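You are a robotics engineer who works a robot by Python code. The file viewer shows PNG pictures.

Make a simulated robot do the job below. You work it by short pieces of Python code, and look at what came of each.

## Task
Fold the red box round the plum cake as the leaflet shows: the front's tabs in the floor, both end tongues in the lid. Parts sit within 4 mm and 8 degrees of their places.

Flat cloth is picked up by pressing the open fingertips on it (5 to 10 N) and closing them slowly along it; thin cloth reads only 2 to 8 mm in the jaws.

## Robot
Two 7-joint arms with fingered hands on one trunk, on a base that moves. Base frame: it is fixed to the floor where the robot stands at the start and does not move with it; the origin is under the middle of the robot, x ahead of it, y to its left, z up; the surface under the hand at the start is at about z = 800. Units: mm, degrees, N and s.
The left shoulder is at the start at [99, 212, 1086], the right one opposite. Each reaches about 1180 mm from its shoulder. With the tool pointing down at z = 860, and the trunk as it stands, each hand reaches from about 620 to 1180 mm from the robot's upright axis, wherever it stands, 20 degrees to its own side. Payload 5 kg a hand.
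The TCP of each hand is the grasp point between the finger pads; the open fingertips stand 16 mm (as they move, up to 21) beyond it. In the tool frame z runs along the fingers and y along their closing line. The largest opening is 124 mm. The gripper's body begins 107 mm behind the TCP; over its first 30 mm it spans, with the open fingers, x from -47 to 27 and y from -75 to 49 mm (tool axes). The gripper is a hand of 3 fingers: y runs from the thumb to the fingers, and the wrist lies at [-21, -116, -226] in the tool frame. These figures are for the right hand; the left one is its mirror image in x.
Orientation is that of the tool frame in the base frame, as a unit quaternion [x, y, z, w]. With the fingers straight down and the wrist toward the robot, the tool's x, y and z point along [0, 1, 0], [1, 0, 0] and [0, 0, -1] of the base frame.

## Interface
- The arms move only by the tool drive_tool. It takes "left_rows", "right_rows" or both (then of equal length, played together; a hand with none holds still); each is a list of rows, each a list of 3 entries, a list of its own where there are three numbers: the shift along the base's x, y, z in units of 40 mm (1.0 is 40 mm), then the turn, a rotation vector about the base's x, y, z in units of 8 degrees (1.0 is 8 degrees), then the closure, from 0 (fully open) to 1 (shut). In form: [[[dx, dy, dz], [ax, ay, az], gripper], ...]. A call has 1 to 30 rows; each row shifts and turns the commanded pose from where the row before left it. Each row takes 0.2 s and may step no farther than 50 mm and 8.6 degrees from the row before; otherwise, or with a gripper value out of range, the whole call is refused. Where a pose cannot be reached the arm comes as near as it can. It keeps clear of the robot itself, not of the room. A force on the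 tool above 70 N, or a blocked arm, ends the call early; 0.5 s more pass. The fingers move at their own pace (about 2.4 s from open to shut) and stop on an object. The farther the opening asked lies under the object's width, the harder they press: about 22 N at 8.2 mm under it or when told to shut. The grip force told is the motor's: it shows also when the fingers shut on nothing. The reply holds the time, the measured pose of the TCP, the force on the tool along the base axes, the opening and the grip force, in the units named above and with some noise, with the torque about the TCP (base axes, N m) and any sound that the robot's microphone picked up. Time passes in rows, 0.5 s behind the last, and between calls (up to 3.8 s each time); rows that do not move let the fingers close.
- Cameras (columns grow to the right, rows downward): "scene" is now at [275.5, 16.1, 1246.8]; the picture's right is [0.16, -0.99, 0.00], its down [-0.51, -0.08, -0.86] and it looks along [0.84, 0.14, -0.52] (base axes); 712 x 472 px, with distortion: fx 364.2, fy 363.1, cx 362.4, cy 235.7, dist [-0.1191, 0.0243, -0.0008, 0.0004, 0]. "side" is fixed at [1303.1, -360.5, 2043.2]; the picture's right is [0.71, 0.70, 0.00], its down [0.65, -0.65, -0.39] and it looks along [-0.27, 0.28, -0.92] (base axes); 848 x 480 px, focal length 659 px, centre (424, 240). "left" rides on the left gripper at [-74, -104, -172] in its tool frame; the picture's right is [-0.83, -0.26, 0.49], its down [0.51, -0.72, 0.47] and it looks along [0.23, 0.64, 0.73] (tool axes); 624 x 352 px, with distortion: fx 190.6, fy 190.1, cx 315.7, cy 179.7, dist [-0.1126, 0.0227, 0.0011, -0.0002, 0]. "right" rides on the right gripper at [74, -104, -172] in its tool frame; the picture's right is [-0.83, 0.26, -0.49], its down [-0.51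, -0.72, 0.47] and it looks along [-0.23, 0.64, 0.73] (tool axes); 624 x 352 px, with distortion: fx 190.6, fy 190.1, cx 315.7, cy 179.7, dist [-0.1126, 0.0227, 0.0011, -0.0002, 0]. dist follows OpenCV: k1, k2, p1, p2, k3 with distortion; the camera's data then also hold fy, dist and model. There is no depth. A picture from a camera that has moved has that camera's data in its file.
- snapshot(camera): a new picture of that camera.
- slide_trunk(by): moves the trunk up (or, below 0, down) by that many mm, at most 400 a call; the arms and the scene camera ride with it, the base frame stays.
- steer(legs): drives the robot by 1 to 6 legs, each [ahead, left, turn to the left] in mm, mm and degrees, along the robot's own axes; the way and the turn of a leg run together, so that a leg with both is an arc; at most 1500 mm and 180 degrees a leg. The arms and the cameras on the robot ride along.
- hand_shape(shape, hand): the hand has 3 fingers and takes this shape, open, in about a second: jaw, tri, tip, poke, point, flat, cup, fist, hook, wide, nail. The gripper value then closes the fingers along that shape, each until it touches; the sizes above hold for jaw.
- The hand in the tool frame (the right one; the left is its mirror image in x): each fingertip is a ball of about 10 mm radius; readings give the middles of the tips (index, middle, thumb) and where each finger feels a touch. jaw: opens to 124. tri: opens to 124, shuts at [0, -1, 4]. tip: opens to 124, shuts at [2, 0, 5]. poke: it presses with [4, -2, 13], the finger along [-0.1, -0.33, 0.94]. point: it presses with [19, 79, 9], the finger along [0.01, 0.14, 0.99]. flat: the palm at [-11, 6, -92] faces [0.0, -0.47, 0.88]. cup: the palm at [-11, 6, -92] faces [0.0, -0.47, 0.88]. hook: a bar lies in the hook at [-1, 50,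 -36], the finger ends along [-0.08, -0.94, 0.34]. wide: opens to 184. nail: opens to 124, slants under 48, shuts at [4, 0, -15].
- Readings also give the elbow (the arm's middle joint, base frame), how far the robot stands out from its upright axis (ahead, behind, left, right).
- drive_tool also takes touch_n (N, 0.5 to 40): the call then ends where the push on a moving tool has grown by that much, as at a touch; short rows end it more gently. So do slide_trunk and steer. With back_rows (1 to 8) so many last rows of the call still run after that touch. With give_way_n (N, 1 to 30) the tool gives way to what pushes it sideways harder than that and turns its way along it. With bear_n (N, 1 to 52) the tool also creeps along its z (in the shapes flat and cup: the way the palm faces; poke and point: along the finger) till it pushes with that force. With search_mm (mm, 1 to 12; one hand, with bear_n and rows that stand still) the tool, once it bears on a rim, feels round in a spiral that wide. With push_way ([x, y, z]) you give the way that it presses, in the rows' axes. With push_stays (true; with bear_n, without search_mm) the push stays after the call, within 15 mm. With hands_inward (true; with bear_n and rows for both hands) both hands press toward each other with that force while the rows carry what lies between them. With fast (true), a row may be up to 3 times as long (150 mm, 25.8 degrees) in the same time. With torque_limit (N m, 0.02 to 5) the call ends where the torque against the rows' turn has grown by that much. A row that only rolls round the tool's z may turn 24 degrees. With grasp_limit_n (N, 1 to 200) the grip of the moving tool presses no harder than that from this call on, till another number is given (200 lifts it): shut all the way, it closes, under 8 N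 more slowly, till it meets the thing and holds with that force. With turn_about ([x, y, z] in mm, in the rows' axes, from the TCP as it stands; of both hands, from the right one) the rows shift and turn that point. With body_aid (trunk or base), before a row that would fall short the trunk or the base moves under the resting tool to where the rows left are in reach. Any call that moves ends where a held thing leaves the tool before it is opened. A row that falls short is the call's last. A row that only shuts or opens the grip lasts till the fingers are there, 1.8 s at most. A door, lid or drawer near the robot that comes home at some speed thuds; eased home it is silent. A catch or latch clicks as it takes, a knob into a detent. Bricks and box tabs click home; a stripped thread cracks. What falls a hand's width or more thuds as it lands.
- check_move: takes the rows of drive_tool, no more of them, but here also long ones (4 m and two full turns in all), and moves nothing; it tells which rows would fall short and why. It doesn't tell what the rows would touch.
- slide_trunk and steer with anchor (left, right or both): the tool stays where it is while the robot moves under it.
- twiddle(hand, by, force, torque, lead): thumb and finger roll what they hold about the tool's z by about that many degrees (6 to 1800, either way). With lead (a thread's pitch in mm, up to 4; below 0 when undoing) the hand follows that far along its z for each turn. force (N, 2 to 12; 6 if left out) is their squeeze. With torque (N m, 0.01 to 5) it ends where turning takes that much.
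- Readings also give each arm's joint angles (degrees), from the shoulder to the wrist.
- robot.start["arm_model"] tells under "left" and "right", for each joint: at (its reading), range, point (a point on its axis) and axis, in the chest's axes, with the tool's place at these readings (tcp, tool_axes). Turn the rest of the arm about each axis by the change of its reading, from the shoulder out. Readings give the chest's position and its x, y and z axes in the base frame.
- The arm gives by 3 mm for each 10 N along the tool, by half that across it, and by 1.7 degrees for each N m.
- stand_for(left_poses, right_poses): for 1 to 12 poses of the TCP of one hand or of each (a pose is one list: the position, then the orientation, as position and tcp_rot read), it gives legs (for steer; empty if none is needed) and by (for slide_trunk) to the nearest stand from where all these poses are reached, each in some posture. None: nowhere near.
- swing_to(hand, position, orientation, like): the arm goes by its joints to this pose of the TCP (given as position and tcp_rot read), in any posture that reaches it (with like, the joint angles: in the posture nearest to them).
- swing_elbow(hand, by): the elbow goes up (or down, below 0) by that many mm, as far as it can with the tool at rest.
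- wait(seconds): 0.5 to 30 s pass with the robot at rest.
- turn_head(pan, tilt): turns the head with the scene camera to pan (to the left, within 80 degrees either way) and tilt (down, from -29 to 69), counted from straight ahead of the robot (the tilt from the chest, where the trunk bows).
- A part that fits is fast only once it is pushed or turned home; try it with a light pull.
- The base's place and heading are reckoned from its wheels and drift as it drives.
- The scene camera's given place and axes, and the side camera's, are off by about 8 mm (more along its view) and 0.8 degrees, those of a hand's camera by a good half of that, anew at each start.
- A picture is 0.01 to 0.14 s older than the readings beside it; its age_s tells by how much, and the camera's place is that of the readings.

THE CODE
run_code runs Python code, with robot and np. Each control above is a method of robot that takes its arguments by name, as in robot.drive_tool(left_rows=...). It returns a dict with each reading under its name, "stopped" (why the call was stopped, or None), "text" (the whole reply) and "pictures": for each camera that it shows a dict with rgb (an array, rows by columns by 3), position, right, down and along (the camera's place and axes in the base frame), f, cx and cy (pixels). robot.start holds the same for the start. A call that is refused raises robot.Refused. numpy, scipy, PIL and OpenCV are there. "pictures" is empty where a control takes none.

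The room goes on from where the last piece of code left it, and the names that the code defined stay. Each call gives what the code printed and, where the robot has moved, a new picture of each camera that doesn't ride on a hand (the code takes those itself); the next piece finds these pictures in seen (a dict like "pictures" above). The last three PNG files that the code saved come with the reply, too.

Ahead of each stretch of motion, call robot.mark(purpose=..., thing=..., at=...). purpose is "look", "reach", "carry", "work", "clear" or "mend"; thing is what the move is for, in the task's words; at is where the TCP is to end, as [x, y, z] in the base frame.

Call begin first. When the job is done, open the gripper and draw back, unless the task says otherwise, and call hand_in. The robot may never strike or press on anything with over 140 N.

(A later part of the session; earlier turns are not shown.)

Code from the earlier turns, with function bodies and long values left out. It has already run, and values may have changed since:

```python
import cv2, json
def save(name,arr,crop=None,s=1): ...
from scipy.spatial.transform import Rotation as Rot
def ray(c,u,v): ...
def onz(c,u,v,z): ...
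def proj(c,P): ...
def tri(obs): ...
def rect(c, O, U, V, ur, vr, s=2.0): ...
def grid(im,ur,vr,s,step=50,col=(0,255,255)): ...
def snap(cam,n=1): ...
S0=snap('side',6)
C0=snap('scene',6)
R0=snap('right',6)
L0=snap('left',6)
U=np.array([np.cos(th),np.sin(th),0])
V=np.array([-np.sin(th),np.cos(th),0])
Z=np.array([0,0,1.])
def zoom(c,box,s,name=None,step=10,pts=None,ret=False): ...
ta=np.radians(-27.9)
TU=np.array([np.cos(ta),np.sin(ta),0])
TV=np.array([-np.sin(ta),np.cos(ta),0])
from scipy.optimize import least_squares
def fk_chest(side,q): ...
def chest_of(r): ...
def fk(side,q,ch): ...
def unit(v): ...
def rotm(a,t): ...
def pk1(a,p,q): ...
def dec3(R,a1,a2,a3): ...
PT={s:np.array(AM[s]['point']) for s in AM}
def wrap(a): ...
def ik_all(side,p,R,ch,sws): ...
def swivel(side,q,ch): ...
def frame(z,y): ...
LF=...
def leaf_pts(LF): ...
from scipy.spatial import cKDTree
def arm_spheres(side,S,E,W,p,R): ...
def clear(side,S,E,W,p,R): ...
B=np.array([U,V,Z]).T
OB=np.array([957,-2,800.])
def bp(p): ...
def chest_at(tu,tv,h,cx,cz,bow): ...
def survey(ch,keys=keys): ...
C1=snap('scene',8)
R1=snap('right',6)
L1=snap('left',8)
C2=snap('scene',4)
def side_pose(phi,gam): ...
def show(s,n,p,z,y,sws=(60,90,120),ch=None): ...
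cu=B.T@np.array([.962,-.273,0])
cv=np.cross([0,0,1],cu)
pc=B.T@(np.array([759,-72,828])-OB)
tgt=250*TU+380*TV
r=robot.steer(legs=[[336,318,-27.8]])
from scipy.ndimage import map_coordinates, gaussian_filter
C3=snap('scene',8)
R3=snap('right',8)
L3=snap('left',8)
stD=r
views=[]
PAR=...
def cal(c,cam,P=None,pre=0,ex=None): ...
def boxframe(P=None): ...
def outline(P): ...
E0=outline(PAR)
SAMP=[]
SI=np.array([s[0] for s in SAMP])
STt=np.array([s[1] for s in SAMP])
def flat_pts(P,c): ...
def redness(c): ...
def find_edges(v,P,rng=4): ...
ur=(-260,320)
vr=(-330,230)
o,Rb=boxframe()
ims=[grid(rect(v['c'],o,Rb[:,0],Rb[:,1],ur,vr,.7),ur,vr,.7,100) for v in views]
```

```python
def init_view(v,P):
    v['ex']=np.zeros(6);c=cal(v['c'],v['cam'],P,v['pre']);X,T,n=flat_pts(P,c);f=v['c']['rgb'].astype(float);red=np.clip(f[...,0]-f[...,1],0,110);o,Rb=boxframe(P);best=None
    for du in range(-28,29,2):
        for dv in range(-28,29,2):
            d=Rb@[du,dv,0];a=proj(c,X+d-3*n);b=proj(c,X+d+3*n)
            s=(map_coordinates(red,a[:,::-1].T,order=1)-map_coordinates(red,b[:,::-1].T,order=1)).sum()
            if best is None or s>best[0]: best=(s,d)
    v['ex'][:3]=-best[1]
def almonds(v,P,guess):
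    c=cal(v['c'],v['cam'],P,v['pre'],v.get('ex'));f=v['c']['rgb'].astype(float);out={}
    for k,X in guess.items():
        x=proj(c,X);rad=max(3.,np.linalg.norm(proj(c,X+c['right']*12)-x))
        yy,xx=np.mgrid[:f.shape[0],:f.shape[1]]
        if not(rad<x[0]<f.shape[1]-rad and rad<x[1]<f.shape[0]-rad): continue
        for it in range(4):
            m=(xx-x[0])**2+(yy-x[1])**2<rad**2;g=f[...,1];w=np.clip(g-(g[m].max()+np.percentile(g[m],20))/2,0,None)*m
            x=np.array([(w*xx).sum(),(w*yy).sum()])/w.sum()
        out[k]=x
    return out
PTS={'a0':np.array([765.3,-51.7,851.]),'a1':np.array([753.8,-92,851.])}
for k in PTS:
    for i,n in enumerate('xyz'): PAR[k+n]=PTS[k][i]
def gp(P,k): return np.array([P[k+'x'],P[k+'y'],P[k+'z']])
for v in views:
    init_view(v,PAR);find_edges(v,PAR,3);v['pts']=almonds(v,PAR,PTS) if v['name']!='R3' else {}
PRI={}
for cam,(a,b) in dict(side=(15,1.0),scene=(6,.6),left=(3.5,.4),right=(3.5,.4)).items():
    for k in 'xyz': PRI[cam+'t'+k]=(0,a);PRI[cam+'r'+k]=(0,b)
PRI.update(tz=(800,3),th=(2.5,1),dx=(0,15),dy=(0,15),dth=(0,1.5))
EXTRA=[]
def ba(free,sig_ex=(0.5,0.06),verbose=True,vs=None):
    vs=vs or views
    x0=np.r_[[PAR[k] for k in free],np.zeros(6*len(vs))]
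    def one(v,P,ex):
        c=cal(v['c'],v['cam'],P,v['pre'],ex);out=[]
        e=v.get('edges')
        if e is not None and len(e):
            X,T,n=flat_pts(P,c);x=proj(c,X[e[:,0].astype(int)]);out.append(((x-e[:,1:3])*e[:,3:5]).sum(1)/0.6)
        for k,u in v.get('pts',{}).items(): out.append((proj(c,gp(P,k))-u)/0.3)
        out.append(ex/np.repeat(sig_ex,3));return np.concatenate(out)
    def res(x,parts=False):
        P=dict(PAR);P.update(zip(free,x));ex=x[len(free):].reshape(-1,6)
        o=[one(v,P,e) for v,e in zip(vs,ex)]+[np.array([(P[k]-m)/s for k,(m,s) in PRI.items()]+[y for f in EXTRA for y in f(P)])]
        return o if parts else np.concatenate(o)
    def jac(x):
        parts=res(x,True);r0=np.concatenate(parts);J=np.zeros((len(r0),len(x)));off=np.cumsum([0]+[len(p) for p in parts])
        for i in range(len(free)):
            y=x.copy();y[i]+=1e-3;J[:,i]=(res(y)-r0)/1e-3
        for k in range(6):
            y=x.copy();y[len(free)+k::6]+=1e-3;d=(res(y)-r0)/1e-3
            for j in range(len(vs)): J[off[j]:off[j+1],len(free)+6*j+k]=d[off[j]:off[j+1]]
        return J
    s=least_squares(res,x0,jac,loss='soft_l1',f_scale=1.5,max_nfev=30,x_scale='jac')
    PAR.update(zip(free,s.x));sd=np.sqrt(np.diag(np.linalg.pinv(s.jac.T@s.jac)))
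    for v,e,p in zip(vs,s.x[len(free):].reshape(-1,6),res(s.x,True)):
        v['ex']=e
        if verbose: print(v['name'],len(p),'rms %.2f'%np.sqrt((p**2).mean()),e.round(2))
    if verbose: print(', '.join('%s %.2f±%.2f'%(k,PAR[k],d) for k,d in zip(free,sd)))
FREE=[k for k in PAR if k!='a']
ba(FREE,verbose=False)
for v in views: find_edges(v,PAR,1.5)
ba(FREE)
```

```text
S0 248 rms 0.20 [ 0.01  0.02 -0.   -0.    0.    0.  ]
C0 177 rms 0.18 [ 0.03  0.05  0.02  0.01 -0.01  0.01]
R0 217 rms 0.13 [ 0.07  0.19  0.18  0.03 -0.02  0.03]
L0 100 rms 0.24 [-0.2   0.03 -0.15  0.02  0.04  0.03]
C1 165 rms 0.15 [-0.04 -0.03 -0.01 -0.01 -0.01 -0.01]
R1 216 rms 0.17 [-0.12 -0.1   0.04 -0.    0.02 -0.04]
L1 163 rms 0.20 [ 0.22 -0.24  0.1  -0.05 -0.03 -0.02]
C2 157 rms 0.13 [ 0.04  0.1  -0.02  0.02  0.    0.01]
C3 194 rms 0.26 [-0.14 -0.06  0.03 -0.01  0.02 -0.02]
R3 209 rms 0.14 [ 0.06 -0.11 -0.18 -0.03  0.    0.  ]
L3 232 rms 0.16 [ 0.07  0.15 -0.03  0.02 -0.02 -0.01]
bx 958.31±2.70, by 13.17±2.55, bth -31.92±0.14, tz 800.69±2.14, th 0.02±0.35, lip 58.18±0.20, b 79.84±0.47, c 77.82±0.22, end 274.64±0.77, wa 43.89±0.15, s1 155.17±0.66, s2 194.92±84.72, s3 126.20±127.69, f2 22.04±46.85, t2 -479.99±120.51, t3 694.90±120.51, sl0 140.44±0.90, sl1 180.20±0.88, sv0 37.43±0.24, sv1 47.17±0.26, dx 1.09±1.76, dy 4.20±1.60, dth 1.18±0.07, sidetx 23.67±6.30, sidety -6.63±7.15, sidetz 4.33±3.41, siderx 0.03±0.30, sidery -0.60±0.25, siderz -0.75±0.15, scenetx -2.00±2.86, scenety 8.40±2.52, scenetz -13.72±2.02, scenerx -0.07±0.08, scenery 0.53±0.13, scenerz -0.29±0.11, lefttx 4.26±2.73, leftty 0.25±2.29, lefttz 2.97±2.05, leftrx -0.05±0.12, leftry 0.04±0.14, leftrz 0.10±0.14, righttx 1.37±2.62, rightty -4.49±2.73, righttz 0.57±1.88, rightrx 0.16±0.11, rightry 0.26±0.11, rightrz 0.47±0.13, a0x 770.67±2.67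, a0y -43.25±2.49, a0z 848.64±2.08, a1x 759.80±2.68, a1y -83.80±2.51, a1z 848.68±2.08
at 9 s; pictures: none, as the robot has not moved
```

```python
PAR.update(th=0,s2=192,s3=207.5,f2=23,t2=18,t3=13)
PRI.update(s2=(192,.5),s3=(207.5,2),f2=(23,2),t2=(18,2),t3=(13,2),tz=(802.5,3));PRI.pop('th')
FREE=[k for k in PAR if k not in('a','th')]
for v in views: find_edges(v,PAR,1.5)
ba(FREE)
VW={v['name']:v for v in views}
def cv_(n): v=VW[n];return cal(v['c'],v['cam'],PAR,v['pre'],v.get('ex'))
def upd():
    global OB,B,U,V
    o,B=boxframe();OB=o-[0,0,2.5];U=B[:,0];V=B[:,1]
upd()
LF['tr']=tri([(cv_('C0'),402.8,168),(cv_('S0'),365,109),(cv_('L0'),385.5,12.5)])[0]
LF['tl']=tri([(cv_('C0'),230.5,125),(cv_('S0'),586.5,52),(cv_('L0'),205,107)])[0]
LF['br']=tri([(cv_('C0'),341,355),(cv_('S0'),359,124),(cv_('L0'),420,198)])[0];LF['bl']=LF['br']+LF['tl']-LF['tr']
LT=cKDTree(leaf_pts(LF));print({k:(B.T@(p-OB)).round() for k,p in LF.items()})
ck=(gp(PAR,'a0')+gp(PAR,'a1'))/2;CV=gp(PAR,'a0')-gp(PAR,'a1');CV[2]=0;CV=unit(CV);CU=np.cross(CV,Z);print(ck,CV)
ur=(-60,60);vr=(-90,90)
save('a.png',np.hstack([grid(rect(cv_(n),[ck[0],ck[1],OB[2]+37],CU,CV,ur,vr,3),ur,vr,3,20) for n in('S0','R0','L3','C3')]))
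vr=(-15,75);ur=(-90,90)
save('b.png',np.vstack([grid(rect(cv_(n),np.array([ck[0],ck[1],OB[2]])+CU*d,CV,Z,ur,vr,4),ur,vr,4,20) for n,d in(('C0',-26),('L0',-26),('S0',26))]))
ur=(-70,290);vr=(-215,90)
ims=[rect(cv_(n),OB+2.5*Z,U,V,ur,vr,4).astype(float) for n in('S0','L3','R3')]
save('c.png',grid(np.clip((np.mean(ims,0)-[110,20,20])*[2.2,2,2],0,255).astype(np.uint8),ur,vr,4,20))
```

```text
S0 260 rms 0.20 [ 0.01  0.02 -0.   -0.    0.    0.  ]
C0 183 rms 0.19 [ 0.04  0.06  0.03  0.01 -0.01  0.01]
R0 227 rms 0.14 [ 0.08  0.21  0.22  0.03 -0.02  0.03]
L0 106 rms 0.25 [-0.21  0.01 -0.09  0.02  0.04  0.04]
C1 171 rms 0.15 [-0.02 -0.03 -0.01 -0.01 -0.01 -0.01]
R1 225 rms 0.17 [-0.13 -0.12  0.04 -0.    0.02 -0.04]
L1 168 rms 0.21 [ 0.22 -0.23  0.09 -0.05 -0.03 -0.02]
C2 161 rms 0.13 [ 0.02  0.1  -0.02  0.02  0.    0.02]
C3 207 rms 0.23 [-0.16 -0.05  0.03 -0.01  0.03 -0.01]
R3 213 rms 0.14 [ 0.06 -0.12 -0.21 -0.03  0.    0.  ]
L3 244 rms 0.16 [ 0.08  0.15 -0.06  0.02 -0.02 -0.01]
bx 958.45±2.58, by 13.08±2.55, bth -31.91±0.14, tz 801.86±2.08, lip 58.14±0.19, b 79.80±0.46, c 77.77±0.20, end 274.41±0.73, wa 43.86±0.14, s1 155.24±0.63, s2 192.02±0.49, s3 207.04±0.54, f2 23.36±0.49, t2 18.43±1.48, t3 13.43±1.48, sl0 140.33±0.89, sl1 180.06±0.86, sv0 37.40±0.23, sv1 47.13±0.25, dx 1.31±1.73, dy 3.98±1.55, dth 1.18±0.07, sidetx 24.37±5.76, sidety -7.06±6.94, sidetz 4.45±3.18, siderx 0.02±0.29, sidery -0.63±0.22, siderz -0.75±0.15, scenetx -1.93±2.82, scenety 7.46±2.45, scenetz -14.01±1.94, scenerx -0.08±0.08, scenery 0.52±0.12, scenerz -0.29±0.11, lefttx 3.94±2.62, leftty -0.27±2.28, lefttz 2.57±2.00, leftrx -0.05±0.11, leftry 0.04±0.14, leftrz 0.09±0.13, righttx 1.65±2.60, rightty -5.02±2.68, righttz 0.16±1.82, rightrx 0.16±0.10, rightry 0.25±0.11, rightrz 0.48±0.12, a0x 770.95±2.57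, a0y -43.34±2.49, a0z 849.74±2.02, a1x 760.10±2.58, a1y -83.87±2.50, a1z 849.78±2.02
{'tr': array([-183.,  -74.,  263.]), 'tl': array([-217.,  344.,  263.]), 'br': array([-329.,  -86.,    0.]), 'bl': array([-362.,  332.,   -0.])}
[765.52638899 -63.6008736  849.76284997] [0.25864478 0.9659725  0.        ]
at 9 s; pictures: a.png, b.png, c.png
```

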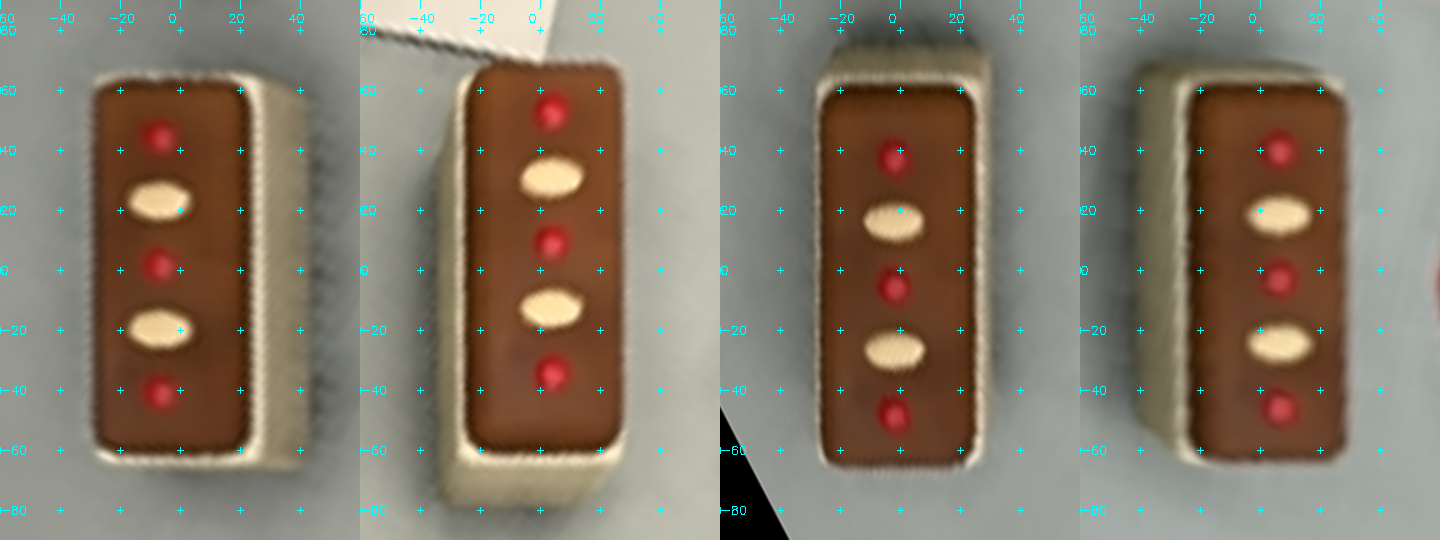

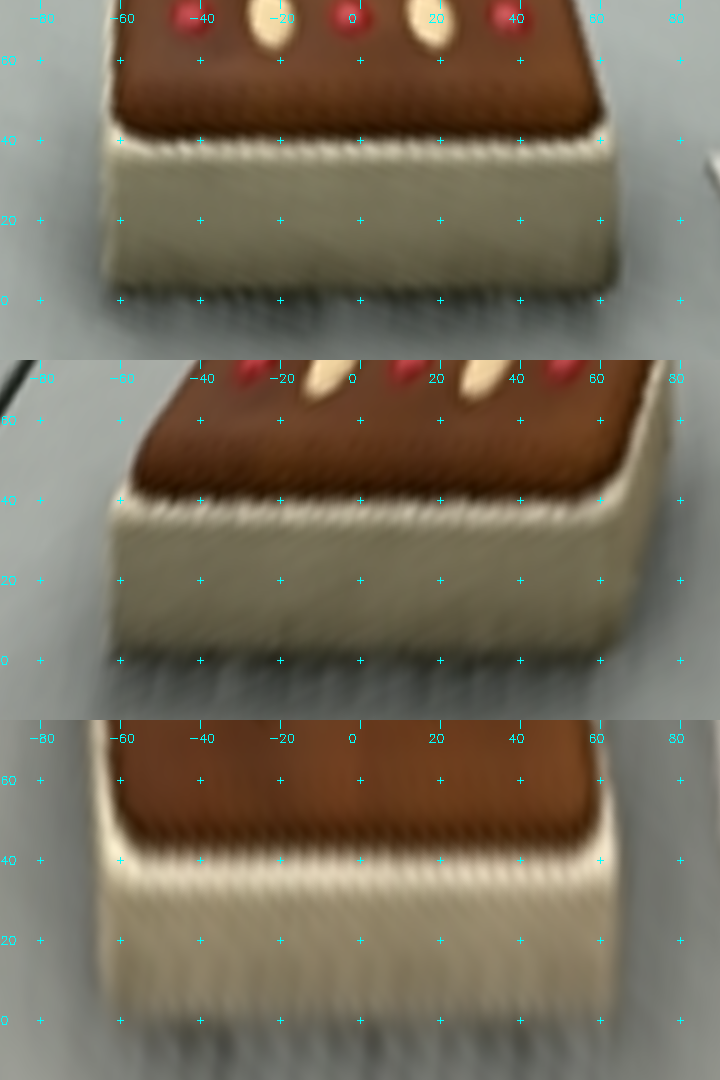

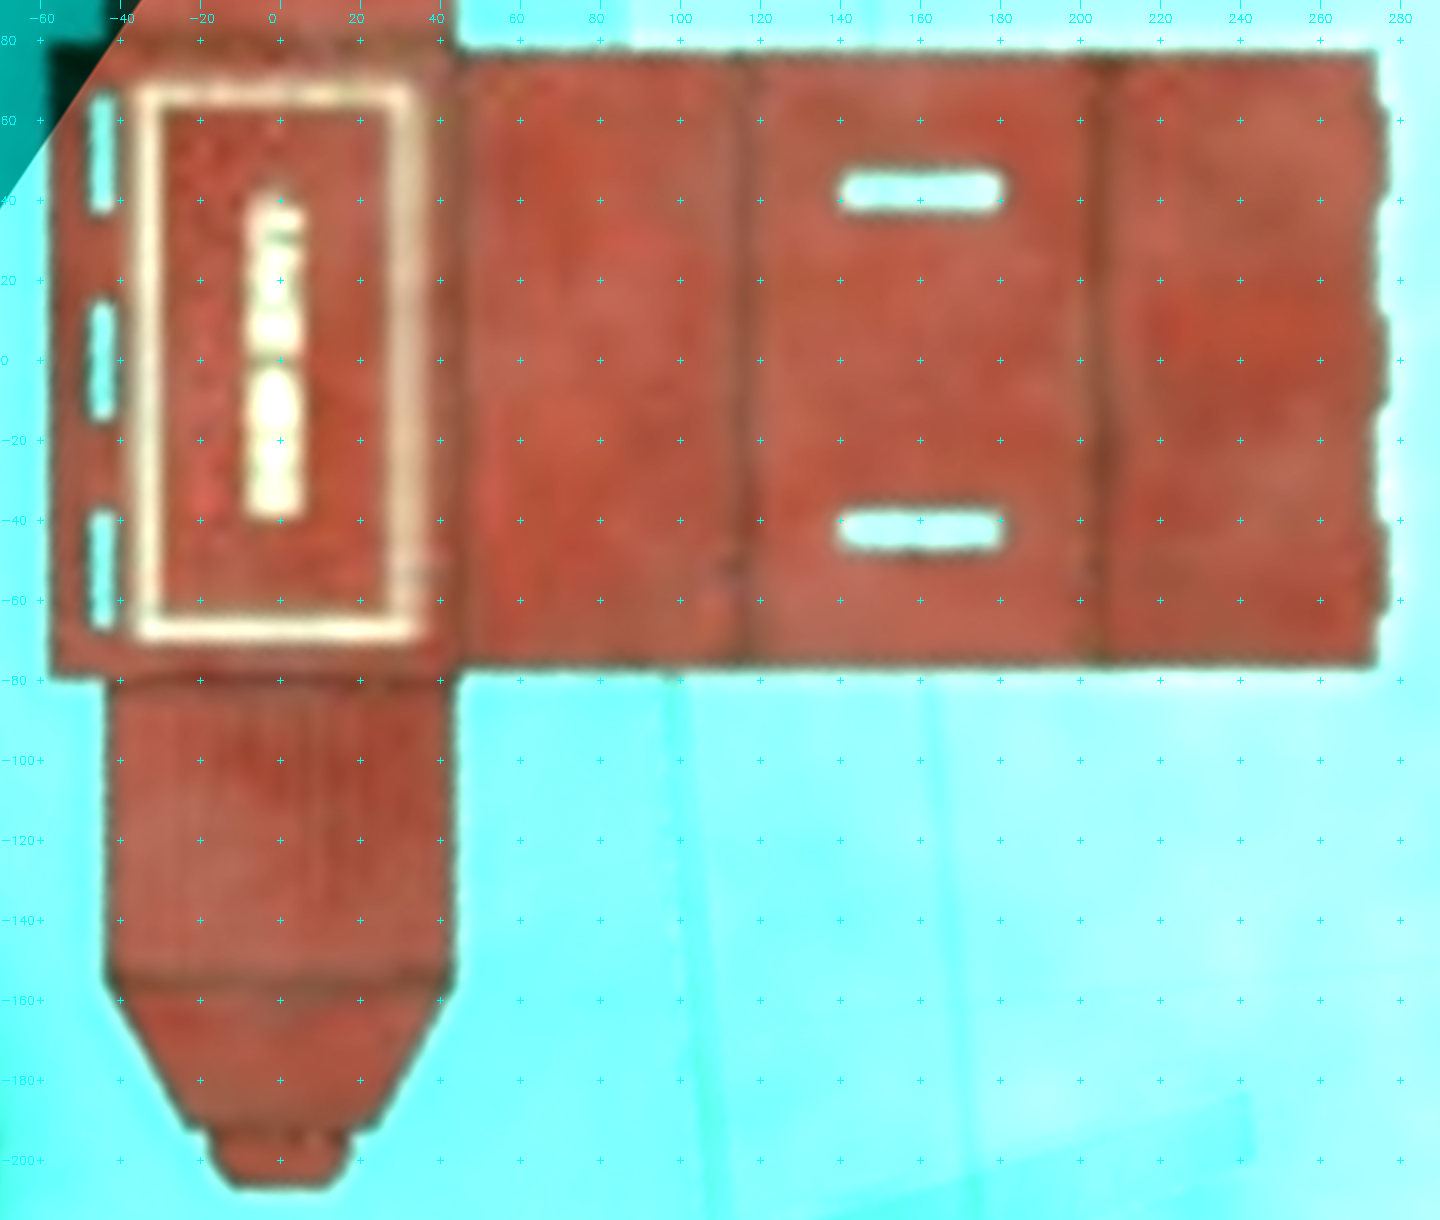

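```python
star=[tri([(cv_('C3'),*a),(cv_('S0'),*b)]) for a,b in (((571,194),(143,333)),((584,143),(137,299)),((676,109),(15,306)))]
for s in star: print((B.T@(s[0]-OB)).round(),s[1])
sc=(star[0][0]+star[2][0])/2
stp=np.vstack([sc+(s[0]-sc)*np.linspace(0,1,12)[:,None] for s in star]+[sc+(sc-star[1][0])*np.linspace(0,1,12)[:,None],sc+np.array([0,0,-1.])*np.linspace(0,200,12)[:,None]])
LT=cKDTree(np.vstack([leaf_pts(LF),stp]))
cur=stD
def now():
    return cur
def pose(side,r=None):
    r=r or cur;return np.array(r[side+'_position']),Rot.from_quat(r[side+'_tcp_rot']).as_matrix()
def tob(p): return B.T@(np.asarray(p)-OB)
def simswing(side,q0,q1,n=12):
    ch=chest_of(cur);q0=np.array(q0);q1=np.array(q1)
    for t in np.linspace(0,1,n):
        p,R,pts,_=fk(side,q0+(q1-q0)*t,ch);print(round(t,2),tob(p).round(),'z',(B.T@R[:,2]).round(2),np.round(clear(side,pts[1],pts[3],pts[5],p,R)))
tl=np.radians(42)
Rck=frame(np.sin(tl)*CV-np.cos(tl)*Z,CU);Pck=np.array([ck[0],ck[1],OB[2]+32])-3*CV
Ppre=Pck-130*Rck[:,2]+30*Z
sol=ik_all('right',Ppre,Rck,chest_of(cur),[70,80])
for s in sol: print(s[0],s[1].round())
qpre=[s[1] for s in sol if s[1][5]<0][0]
simswing('right',cur['right_joint angles'],qpre)
```

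```text
[  78. -543.   85.] [array([0.4, 0. ]), array([0.5, 0.1])]
[  75. -491.  242.] [array([-0.,  0.]), array([-0., -0.])]
[  87. -626.  336.] [array([ 0.5, -0.1]), array([0.6, 0.2])]
70 [  6.  59. -14. 127.  72. -43.  33.]
70 [   6.   59.  -14.  127. -108.   43. -147.]
80 [ 12.  67. -24. 127.  72. -34.  38.]
80 [  12.   67.  -24.  127. -108.   34. -143.]
0.0 [ 135. -393.  491.] z [-0.  0. -1.] [268. 420.]
0.09 [  97. -291.  467.] z [-0.17  0.45 -0.88] [244. 390.]
0.18 [  55. -214.  483.] z [-0.33  0.8  -0.51] [222. 361.]
0.27 [  30. -175.  526.] z [-0.34  0.94  0.01] [205. 333.]
0.36 [  36. -173.  567.] z [-0.14  0.87  0.48] [191. 308.]
0.45 [  69. -199.  580.] z [0.25 0.64 0.72] [181. 286.]
0.55 [ 110. -237.  549.] z [0.67 0.38 0.64] [167. 266.]
0.64 [ 137. -270.  476.] z [0.95 0.2  0.25] [133. 250.]
0.73 [ 131. -288.  377.] z [ 0.95  0.16 -0.25] [136. 240.]
0.82 [  85. -288.  277.] z [ 0.69  0.26 -0.68] [136. 237.]
0.91 [   4. -274.  200.] z [ 0.25  0.45 -0.86] [145. 235.]
1.0 [ -97. -253.  159.] z [-0.19  0.64 -0.74] [164. 186.]
at 9 s; pictures: none, as the robot has not moved
```

```python
def quat(R): return [float(x) for x in Rot.from_matrix(R).as_quat()]
def fl(p): return [round(float(x),1) for x in p]
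def rep(r,sides=('right',)):
    global cur
    if 'right_position' in r: cur=r
    print('t',r['time'],'stopped:',r['stopped'],{k:r[k] for k in r if 'sound' in k or 'heard' in k or 'touch' in k or 'mean' in k or 'feel' in k})
    ch=chest_of(r)
    for s in sides:
        p,R=pose(s,r);q=r[s+'_joint angles'];_,_,pts,_=fk(s,q,ch)
        print(' ',s,tob(p).round(1),'z',(B.T@R[:,2]).round(2),'y',(B.T@R[:,1]).round(2),'F',(B.T@r[s+'_contact_force']).round(1),'open',r[s+'_opening'],r[s+'_gripper_force'])
        print('    q',np.round(q).astype(int),'sw %.0f'%swivel(s,q,ch),'clear',np.round(clear(s,pts[1],pts[3],pts[5],p,R)),'tips',r[s+'_fingertips'])
robot.mark(purpose="reach",thing="plum cake",at=fl(Pck))
r=robot.swing_to(hand='right',position=fl(Ppre),orientation=quat(Rck),like=fl(qpre))
rep(r)
def addview(cam,name,n=6,pts=True,edges=True):
    v=dict(c=snap(cam,n),cam=cam,pre=0,name=name,ex=np.zeros(6))
    if edges: find_edges(v,PAR,3)
    if pts: v['pts']=almonds(v,PAR,{k:gp(PAR,k) for k in('a0','a1')})
    views.append(v);VW[name]=v;return v
v=addview('right','R4')
im=v['c']['rgb'].copy()
for e in v['edges']: cv2.circle(im,(int(round(e[1])),int(round(e[2]))),0,(0,255,0))
for p in v['pts'].values(): cv2.circle(im,(int(round(p[0])),int(round(p[1]))),1,(0,0,255))
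save('a.png',im,None,2)
```

```text
t 14.9 stopped: None {}
  right [ -97.3 -253.3  158.4] z [-0.19  0.64 -0.74] y [0.96 0.29 0.  ] F [-0.2 -0.2 -0.7] open 123.9 0.1
    q [  6  59 -14 127  72 -42  34] sw 71 clear [165. 186.] tips [[9.1, 71.5, 4.4], [-15.3, 71.6, 5.1], [0.2, -71.5, 2.1]]
at 15 s; pictures: scene, side, a.png
```

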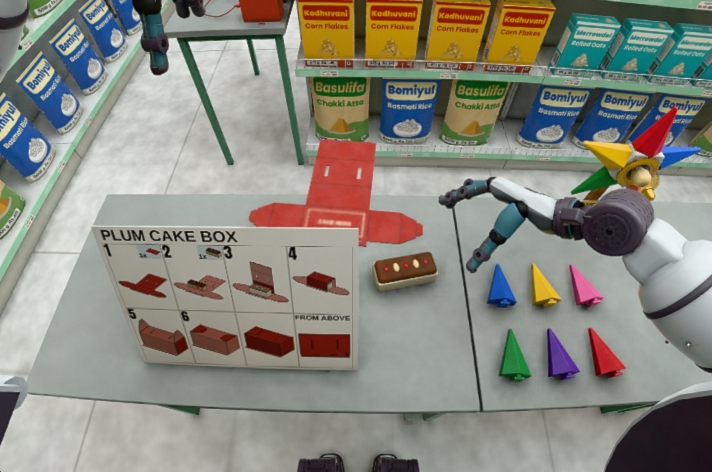

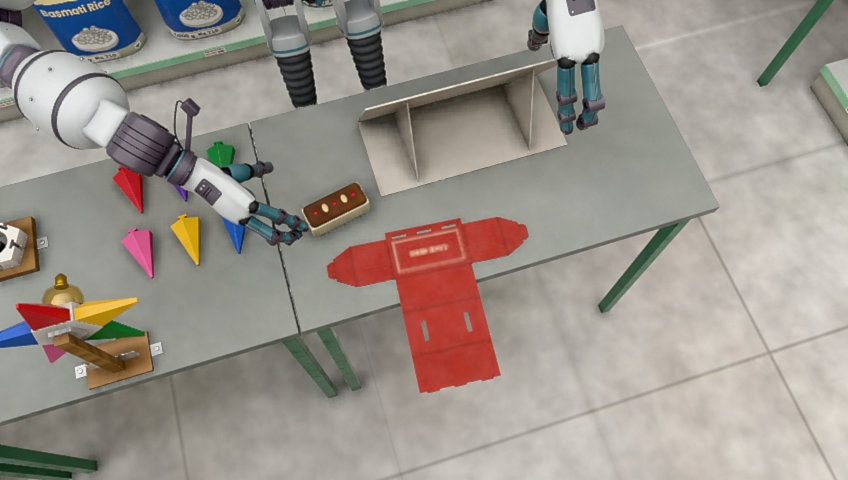

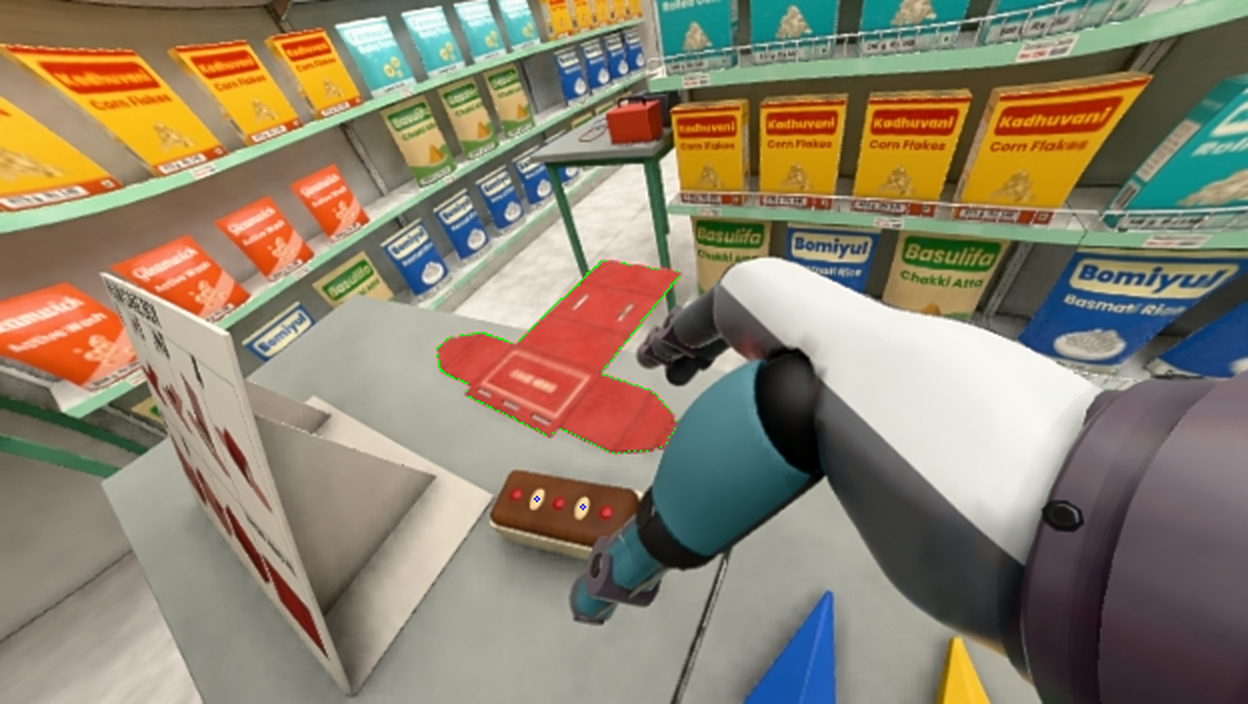

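```python
ba(FREE,verbose=False);find_edges(v,PAR,1.5);ba(FREE);upd()
ck=(gp(PAR,'a0')+gp(PAR,'a1'))/2;CV=gp(PAR,'a0')-gp(PAR,'a1');CV[2]=0;CV=unit(CV);CU=np.cross(CV,Z);print(ck,CV)
from scipy.interpolate import CubicSpline,PchipInterpolator
from scipy.spatial.transform import Slerp
CMD={'right':(Ppre.copy(),Rck.copy()),'left':pose('left')};GR={'right':0.,'left':0.}
def sync(side): CMD[side]=pose(side)
def dense(side,wps,smooth=True):
    P=[CMD[side][0]]+[np.asarray(w[0],float) for w in wps];Rs=[CMD[side][1]];G=[GR[side]]
    for w in wps:
        Rs.append(w[1] if len(w)>1 and w[1] is not None else Rs[-1]);G.append(w[2] if len(w)>2 and w[2] is not None else G[-1])
    return np.array(P),Rot.from_matrix(np.array(Rs)),np.array(G,float)
def plan(side,wps,step=30,astep=6,smooth=True,n=None,ease=True):
    P,Rs,G=dense(side,wps)
    seg=np.maximum(np.maximum(np.linalg.norm(np.diff(P,axis=0),axis=1)/step,np.degrees((Rs[1:]*Rs[:-1].inv()).magnitude())/astep),1e-3)
    t=np.r_[0,np.cumsum(seg)]
    if n is None: n=max(1,int(np.ceil(t[-1]*(1.2 if ease and t[-1]>2 else 1)-1e-6)))
    x=np.linspace(0,1,n+1)[1:]
    if ease and n>2: x=x-0.3*np.sin(2*np.pi*x)/(2*np.pi)
    tt=np.clip(x*t[-1],0,t[-1])
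    pp=PchipInterpolator(t,P)(tt) if smooth and len(P)>2 else np.array([np.interp(tt,t,P[:,i]) for i in range(3)]).T
    return [(p,R,float(np.clip(g,0,1))) for p,R,g in zip(pp,Slerp(t,Rs)(tt).as_matrix(),np.interp(tt,t,G))]
def torows(side,path):
    p,R=CMD[side];rows=[]
    for q,Q,g in path:
        rows.append([[float(x) for x in (q-p)/40],[float(x) for x in np.degrees(Rot.from_matrix(Q@R.T).as_rotvec())/8],g]);p,R=q,Q
    return rows
def predict(side,path,every=1,verbose=True,sw=None):
    ch=chest_of(cur);q=np.array(cur[side+'_joint angles']);sw=sw or swivel(side,q,ch);S=ch[0]+ch[1]@PT[side][1];worst=np.array([999,999.])
    for i,(p,R,g) in enumerate(path):
        s=ik_all(side,p,R,ch,[sw])
        if not s: print(i,'no ik');continue
        s=min(s,key=lambda o:np.abs(o[1]-q).max());jump=np.abs(s[1]-q).max();q=s[1];c=clear(side,S,s[3],s[4],p,R);worst=np.minimum(worst,c)
        if verbose and (i%every==0 or i==len(path)-1 or jump>30): print(i,tob(p).round(),q.round().astype(int),np.round(c),'JUMP' if jump>30 else '')
    print('rows',len(path),'worst',worst.round())
def run(right=None,left=None,hold=0,quiet=False,**kw):
    paths={s:list(p) for s,p in(('right',right),('left',left)) if p is not None};n=max(len(p) for p in paths.values())+hold
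    for s,p in paths.items():
        if not p: p.append((*CMD[s],GR[s]))
        p+=[p[-1]]*(n-len(p))
    for i in range(0,n,30):
        r=robot.drive_tool(**{s+'_rows':torows(s,p[i:i+30]) for s,p in paths.items()},**kw)
        global cur;cur=r
        for s,p in paths.items():
            e=p[i:i+30][-1];CMD[s]=(e[0],e[1]);GR[s]=e[2]
        if r['stopped'] or 'bear_n' in kw or 'give_way_n' in kw:
            for s in paths: sync(s)
        if r['stopped']: break
    if not quiet:
        rep(r,tuple(paths))
        for s in paths:
            p,R=pose(s,r);print('    err',s,(B.T@(p-CMD[s][0])).round(1),np.degrees(B.T@Rot.from_matrix(R@CMD[s][1].T).as_rotvec()).round(1))
    return r
Rck=frame(np.sin(tl)*CV-np.cos(tl)*Z,CU);Pck=np.array([ck[0],ck[1],OB[2]+32])-3*CV
path=plan('right',[(Pck-45*Rck[:,2]+12*Z,Rck,0.27),(Pck,Rck,0.27)],step=22)
predict('right',path,3)
```

```text
S0 260 rms 0.20 [ 0.01  0.02 -0.   -0.    0.    0.  ]
C0 183 rms 0.19 [-0.09  0.08 -0.09  0.02  0.    0.01]
R0 227 rms 0.14 [ 0.13  0.15  0.25  0.03 -0.03  0.03]
L0 106 rms 0.24 [-0.2   0.05 -0.14  0.02  0.05  0.03]
C1 171 rms 0.16 [-0.1  -0.01 -0.05  0.    0.01 -0.01]
R1 225 rms 0.18 [-0.13 -0.17  0.07 -0.01  0.02 -0.04]
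L1 168 rms 0.21 [ 0.26 -0.21  0.1  -0.04 -0.04 -0.03]
C2 161 rms 0.15 [ 0.14  0.11  0.03  0.02 -0.01  0.02]
C3 207 rms 0.24 [-0.08 -0.2   0.04 -0.04  0.02 -0.01]
R3 213 rms 0.15 [-0.13 -0.24 -0.1  -0.04  0.03  0.02]
L3 244 rms 0.16 [ 0.02  0.1  -0.05  0.01 -0.01 -0.01]
R4 221 rms 0.32 [ 0.19  0.33  0.03  0.03  0.   -0.02]
bx 957.85±2.26, by 11.24±1.57, bth -31.86±0.11, tz 799.19±1.79, lip 58.16±0.18, b 79.89±0.45, c 77.83±0.19, end 274.59±0.69, wa 43.89±0.13, s1 155.37±0.60, s2 192.03±0.49, s3 207.16±0.52, f2 23.49±0.48, t2 18.46±1.48, t3 13.45±1.48, sl0 140.44±0.88, sl1 180.17±0.85, sv0 37.43±0.23, sv1 47.17±0.24, dx -0.37±1.05, dy 3.15±1.38, dth 1.22±0.06, sidetx 22.88±5.08, sidety -5.86±6.85, sidetz 5.55±2.96, siderx -0.01±0.29, sidery -0.64±0.22, siderz -0.81±0.13, scenetx -0.12±2.03, scenety 9.04±2.40, scenetz -12.60±1.68, scenerx -0.08±0.08, scenery 0.51±0.11, scenerz -0.32±0.09, lefttx 6.13±2.13, leftty -0.21±2.08, lefttz 4.10±1.74, leftrx -0.07±0.10, leftry 0.04±0.13, leftrz 0.05±0.12, righttx 1.80±1.56, rightty -3.34±2.18, righttz 2.95±1.48, rightrx 0.19±0.08, rightry 0.24±0.09, rightrz 0.48±0.09, a0x 770.24±2.19, a0y -45.44±1.59, a0z 847.03±1.73, a1x 759.46±2.19, a1y -86.06±1.59, a1z 847.08±1.74
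[764.85102011 -65.75170371 847.0563605 ] [0.25661036 0.96651494 0.        ]
0 [-100. -245.  151.] [  7  59 -16 126  71 -41  34] [164. 175.] 
3 [-108. -217.  106.] [  9  57 -24 124  64 -37  36] [173. 130.] 
6 [-118. -184.   55.] [ 12  55 -34 121  57 -33  40] [174.  79.] 
8 [-122. -170.   32.] [ 14  54 -39 119  53 -30  42] [159.  57.] 
rows 9 worst [159.  57.]
at 15 s; pictures: none, as the robot has not moved
```

```python
Pck[2]=830.
robot.mark(purpose="reach",thing="plum cake",at=fl(Pck))
r=run(right=plan('right',[(Pck-45*Rck[:,2]+12*Z,Rck,0.27),(Pck,Rck,0.27)],step=22))
v=addview('right','R5',pts=False)
save('a.png',v['c']['rgb'],None,2)
save('b.png',snap('left',2)['rgb'],(424,152,624,352),5)
```

```text
t 17.2 stopped: None {}
  right [-121.6 -170.3   32.8] z [-0.19  0.64 -0.74] y [0.96 0.29 0.  ] F [ 0.  -0.8 -0.3] open 90.5 0.0
    q [  6  45 -26 120  56 -39  32] sw 58 clear [158.  58.] tips [[8.3, 54.2, 5.0], [-15.5, 55.1, 4.9], [-0.6, -54.4, 3.3]]
    err right [ 0.9 -0.2 -0.5] [-0.1 -0.2 -0.3]
at 17 s; pictures: scene, side, a.png, b.png
```

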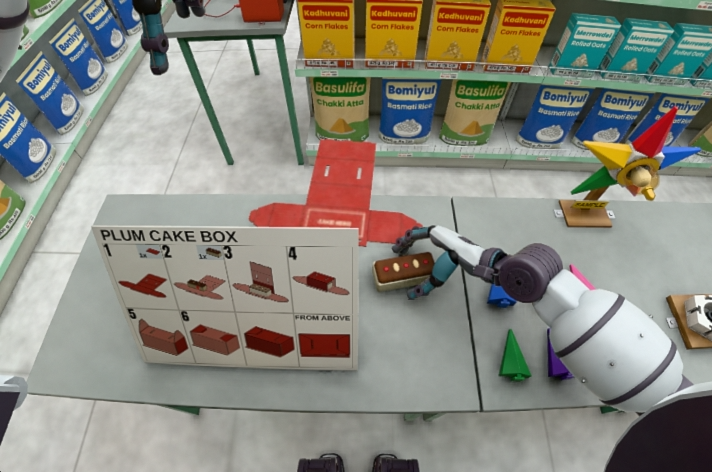

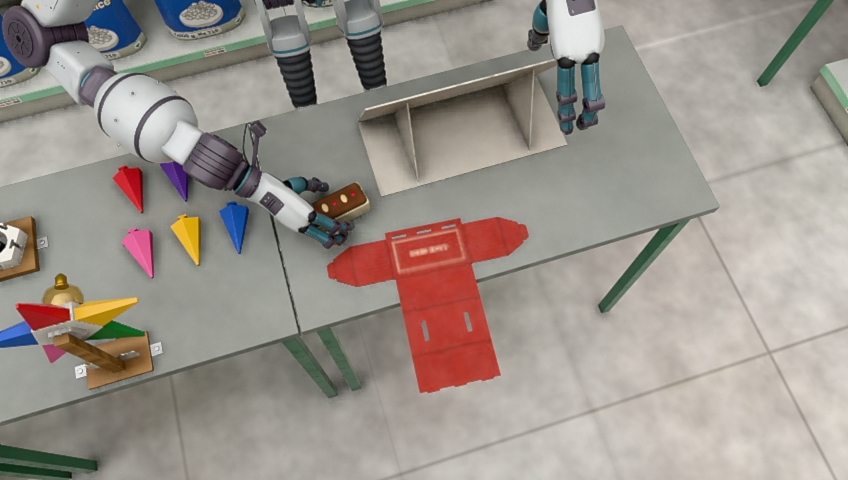

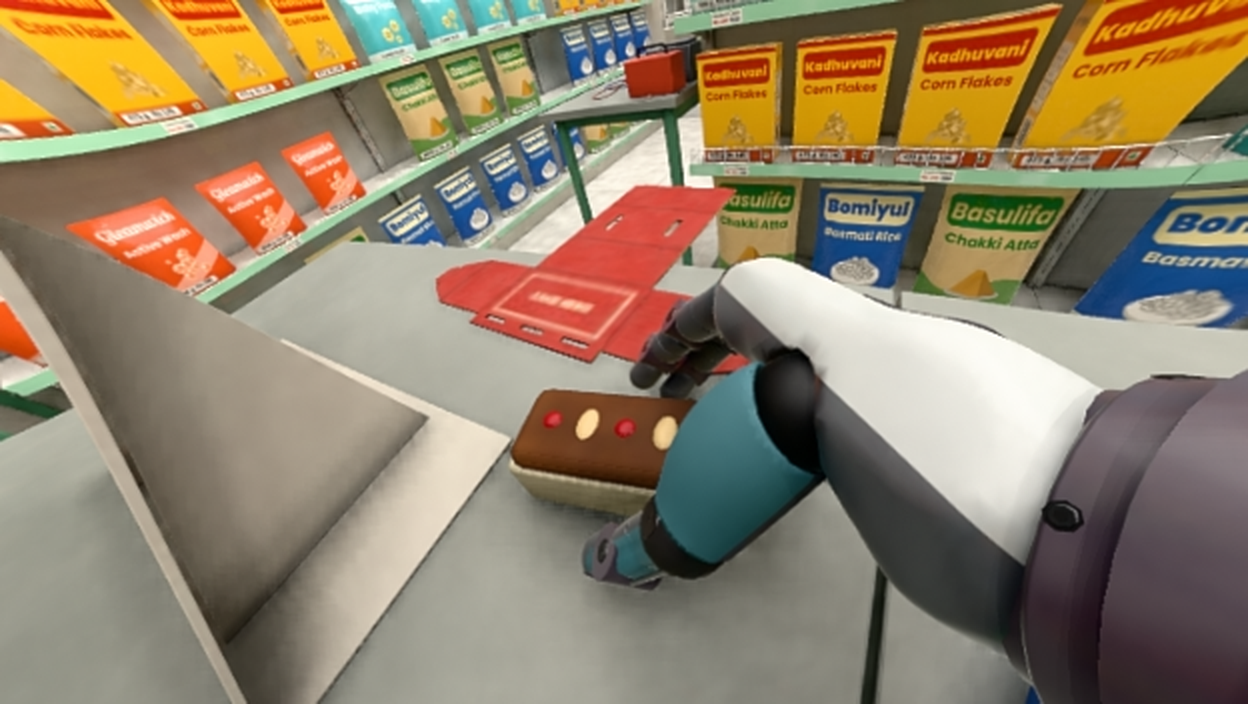

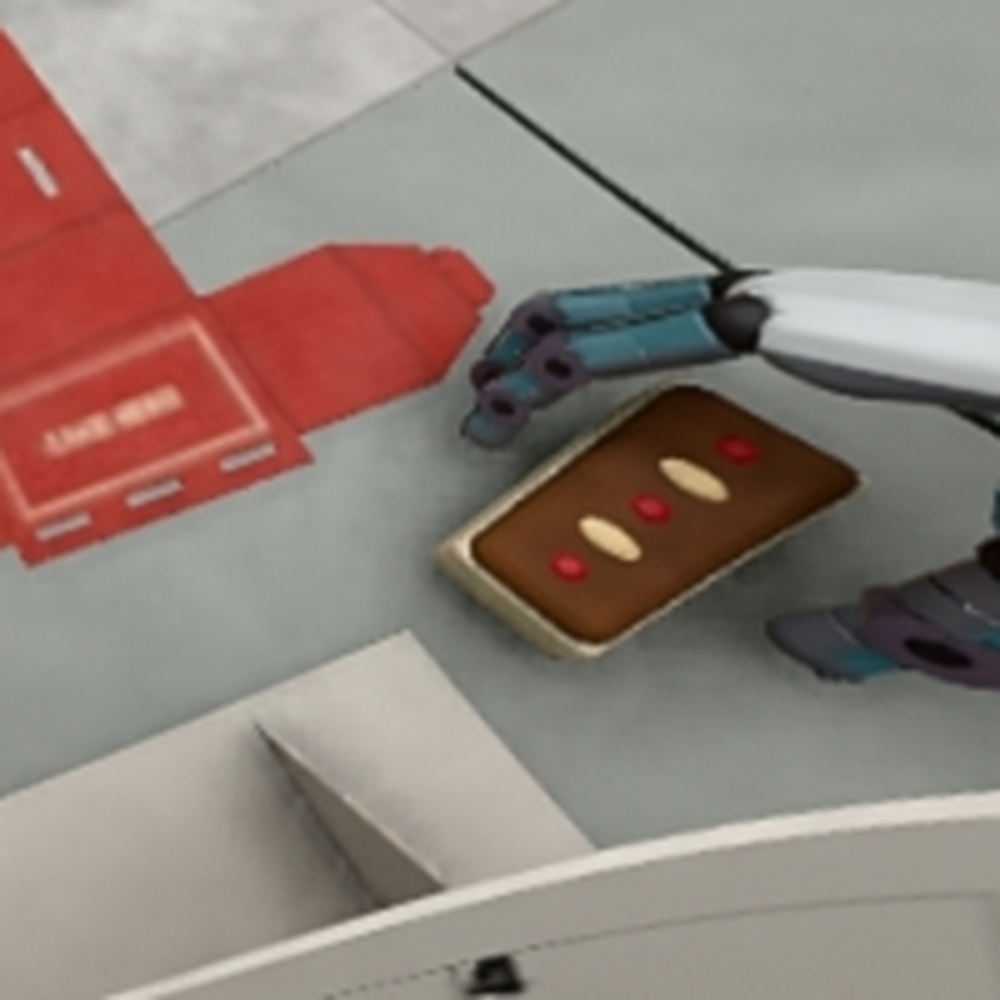

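```python
v['pts']={k:x for k,x in almonds(v,PAR,{'a0':gp(PAR,'a0')}).items()}
ba(FREE,verbose=False);find_edges(v,PAR,1.5);ba(FREE,verbose=False);upd();print(OB,PAR['bth'],gp(PAR,'a0'),gp(PAR,'a1'))
r=run(right=[(*CMD['right'],0.72)],hold=2,grasp_limit_n=12)
print(r['text'])
def camc(cam,n=4): return cal(snap(cam,n),cam)
def cake_now(g0,g1,cams=('left','scene','side')):
    obs={'a0':[],'a1':[]}
    for cam in cams:
        v=dict(c=snap(cam,3),cam=cam,pre=0);c=cal(v['c'],cam)
        for k,x in almonds(v,PAR,{'a0':g0,'a1':g1}).items(): obs[k].append((c,*x))
    a,ea=tri(obs['a0']);b,eb=tri(obs['a1']);d=B.T@(a-b)
    print('cake',tob((a+b)/2).round(1),'yaw %.1f pitch %.1f len %.1f'%(np.degrees(np.arctan2(-d[0],d[1])),np.degrees(np.arcsin(d[2]/np.linalg.norm(d))),np.linalg.norm(d)),ea,eb)
    return a,b
print(tob(gp(PAR,'a0')/2+gp(PAR,'a1')/2))
A0,A1=cake_now(gp(PAR,'a0'),gp(PAR,'a1'),('left','scene'))
```

```text
[958.12617677  11.41269634 796.45120163] -31.828305548117992 [770.54182541 -45.31326458 846.82144912] [759.77276908 -85.95221891 846.85357819]
t 18.9 stopped: None {'left_mean force': [-0.1, -0.08, -0.06], 'right_mean force': [-0.04, 0.12, 0.11], 'right_touch': [[7.6, 25.5, 5.6], [-15.3, 25.0, 5.1], [-0.1, -30.5, 4.3]]}
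  right [-121.9 -170.6   33. ] z [-0.19  0.64 -0.74] y [0.96 0.29 0.  ] F [ 0.1  0.4 -0.6] open 48.9 11.3
    q [  6  45 -26 120  56 -39  32] sw 58 clear [158.  58.] tips [[8.0, 31.9, 5.5], [-14.9, 33.1, 4.5], [0.4, -38.7, 4.2]]
    err right [ 0.8 -0.3 -0.5] [-0.1 -0.2 -0.3]
time: 18.9
left_position: [1032.2, 184.8, 1270.2]
left_tcp_rot: [0.851, 0.525, 0.001, 0.0]
left_contact_force: [0.6, 1.0, -0.5]
left_mean force: [-0.1, -0.08, -0.06]
left_wrist_torque: [-0.02, -0.02, -0.01]
left_opening: 124.1
left_gripper_force: 0.1
left_shape: jaw
left_fingertips: [[-9.2, 70.5, 3.8], [16.0, 70.7, 4.8], [-0.3, -72.0, 2.6]]
left_joint angles: [69.0, 50.5, -29.4, 127.4, 57.8, -108.7, 49.1]
left_elbow: [923.8, 597.0, 1218.7]
right_position: [764.6, -69.3, 829.5]
right_tcp_rot: [0.742, 0.568, 0.285, -0.216]
right_contact_force: [0.3, 0.3, -0.6]
right_mean force: [-0.04, 0.12, 0.11]
right_wrist_torque: [0.02, -0.04, -0.02]
right_opening: 48.9
right_gripper_force: 11.3
right_shape: jaw
right_fingertips: [[8.0, 31.9, 5.5], [-14.9, 33.1, 4.5], [0.4, -38.7, 4.2]]
right_touch: [[7.6, 25.5, 5.6], [-15.3, 25.0, 5.1], [-0.1, -30.5, 4.3]]
right_joint angles: [5.7, 45.0, -25.6, 119.5, 55.7, -39.0, 31.6]
right_elbow: [168.7, -264.4, 1008.9]
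right joints allow a turn about the tool's z of: [140.0, -200.0]
trunk travel left (down, up): [-544.0, 20.0]
robot x, y, heading: [399.5, 225.3, -26.4]
stands out: [683.0, 260.0, 665.0, 636.0]
chest position: [397.6, 226.3, 1364.5]
chest axes: [[0.8764, -0.4386, -0.199], [0.4476, 0.8942, 0.0001], [0.1779, -0.0891, 0.98]]
head pan, tilt: [0.1, 57.9]
[-123.32070112 -167.22736819   50.38631203]
cake [-127.8 -168.5   50.6] yaw 17.1 pitch -1.6 len 41.5 [array([-0.2,  0.3]), array([ 0.3, -0.2])] [array([-0.2,  0.3]), array([ 0.3, -0.2])]
at 19 s; pictures: scene, side
```

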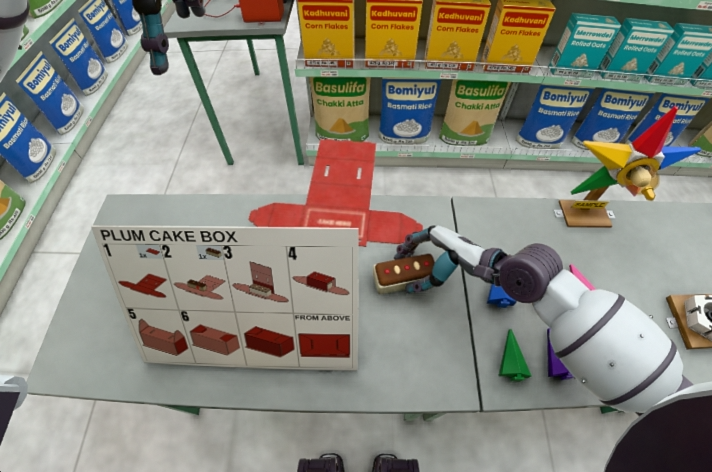

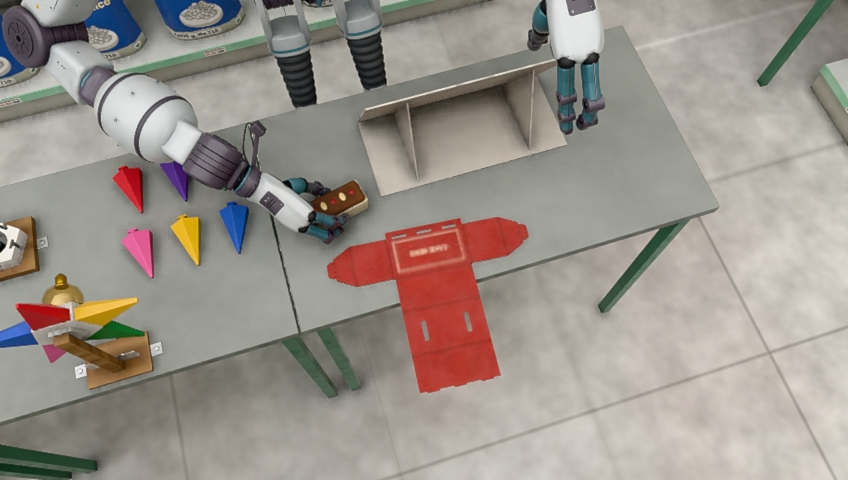

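```python
p,R=CMD['right'];cc=(A0+A1)/2
Rz=rotm(Z,np.radians(-17.0));Rpl=Rz@R
goal=bp([-0.5,0,0]);off=Rz@(p-cc);Ppl=np.array([goal[0]+off[0],goal[1]+off[1],p[2]+2.5])
path=plan('right',[(p+[0,0,22],R),((p+Ppl)/2+[0,0,42],rotm(Z,np.radians(-9))@R),(Ppl+[0,0,30]-12*V-8*U,Rpl),(Ppl+[0,0,12],Rpl)],step=18)
predict('right',path,4,sw=48)
robot.mark(purpose="carry",thing="plum cake",at=fl(Ppl))
r=run(right=path,hold=2)
p2,R2=pose('right');T=lambda a:p2+R2@R.T@(a-p)
A0h,A1h=cake_now(T(A0),T(A1),('left','scene','side'))
save('a.png',snap('right',2)['rgb'],None,2)
save('b.png',snap('left',3)['rgb'],(364,152,564,352),5)
```

```text
0 [-123. -170.   46.] [  2  37 -16 121  57 -48  25] [159.  70.] 
4 [-109. -153.   68.] [  5  39 -20 123  50 -48  36] [138.  92.] 
8 [-58. -85.  77.] [ 19  38 -35 120  34 -47  58] [ 68. 101.] 
12 [-15. -31.  71.] [ 29  35 -46 115  22 -47  74] [47. 93.] 
16 [ 4. -3. 48.] [ 32  32 -50 110  17 -46  80] [50. 72.] 
rows 17 worst [46. 70.]
t 22.9 stopped: None {'left_mean force': [-0.04, -0.09, -0.3], 'right_mean force': [0.11, -0.35, -2.88], 'right_touch': [[9.7, 23.7, 4.5], [-15.2, 25.4, 5.2], [0.5, -31.1, 3.9]]}
  right [ 3.4 -3.9 48. ] z [-0.    0.67 -0.74] y [ 1.  0. -0.] F [ 0.5 -0.5 -3.3] open 48.4 12.1
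    q [ 18  17 -29 110  22 -53  53] sw 23 clear [52. 42.] tips [[8.1, 32.2, 4.7], [-15.8, 31.4, 5.0], [0.9, -40.0, 4.5]]
    err right [-0.4 -0.6 -0. ] [0.3 0.2 0.1]
cake [-0.  -1.3 64. ] yaw 1.0 pitch -0.5 len 41.8 [array([-0.3,  0. ]), array([0.3, 0. ]), array([-0. , -0.1])] [array([-0.2,  0.1]), array([ 0.3, -0.1]), array([ 0. , -0.1])]
at 23 s; pictures: scene, side, a.png, b.png
```

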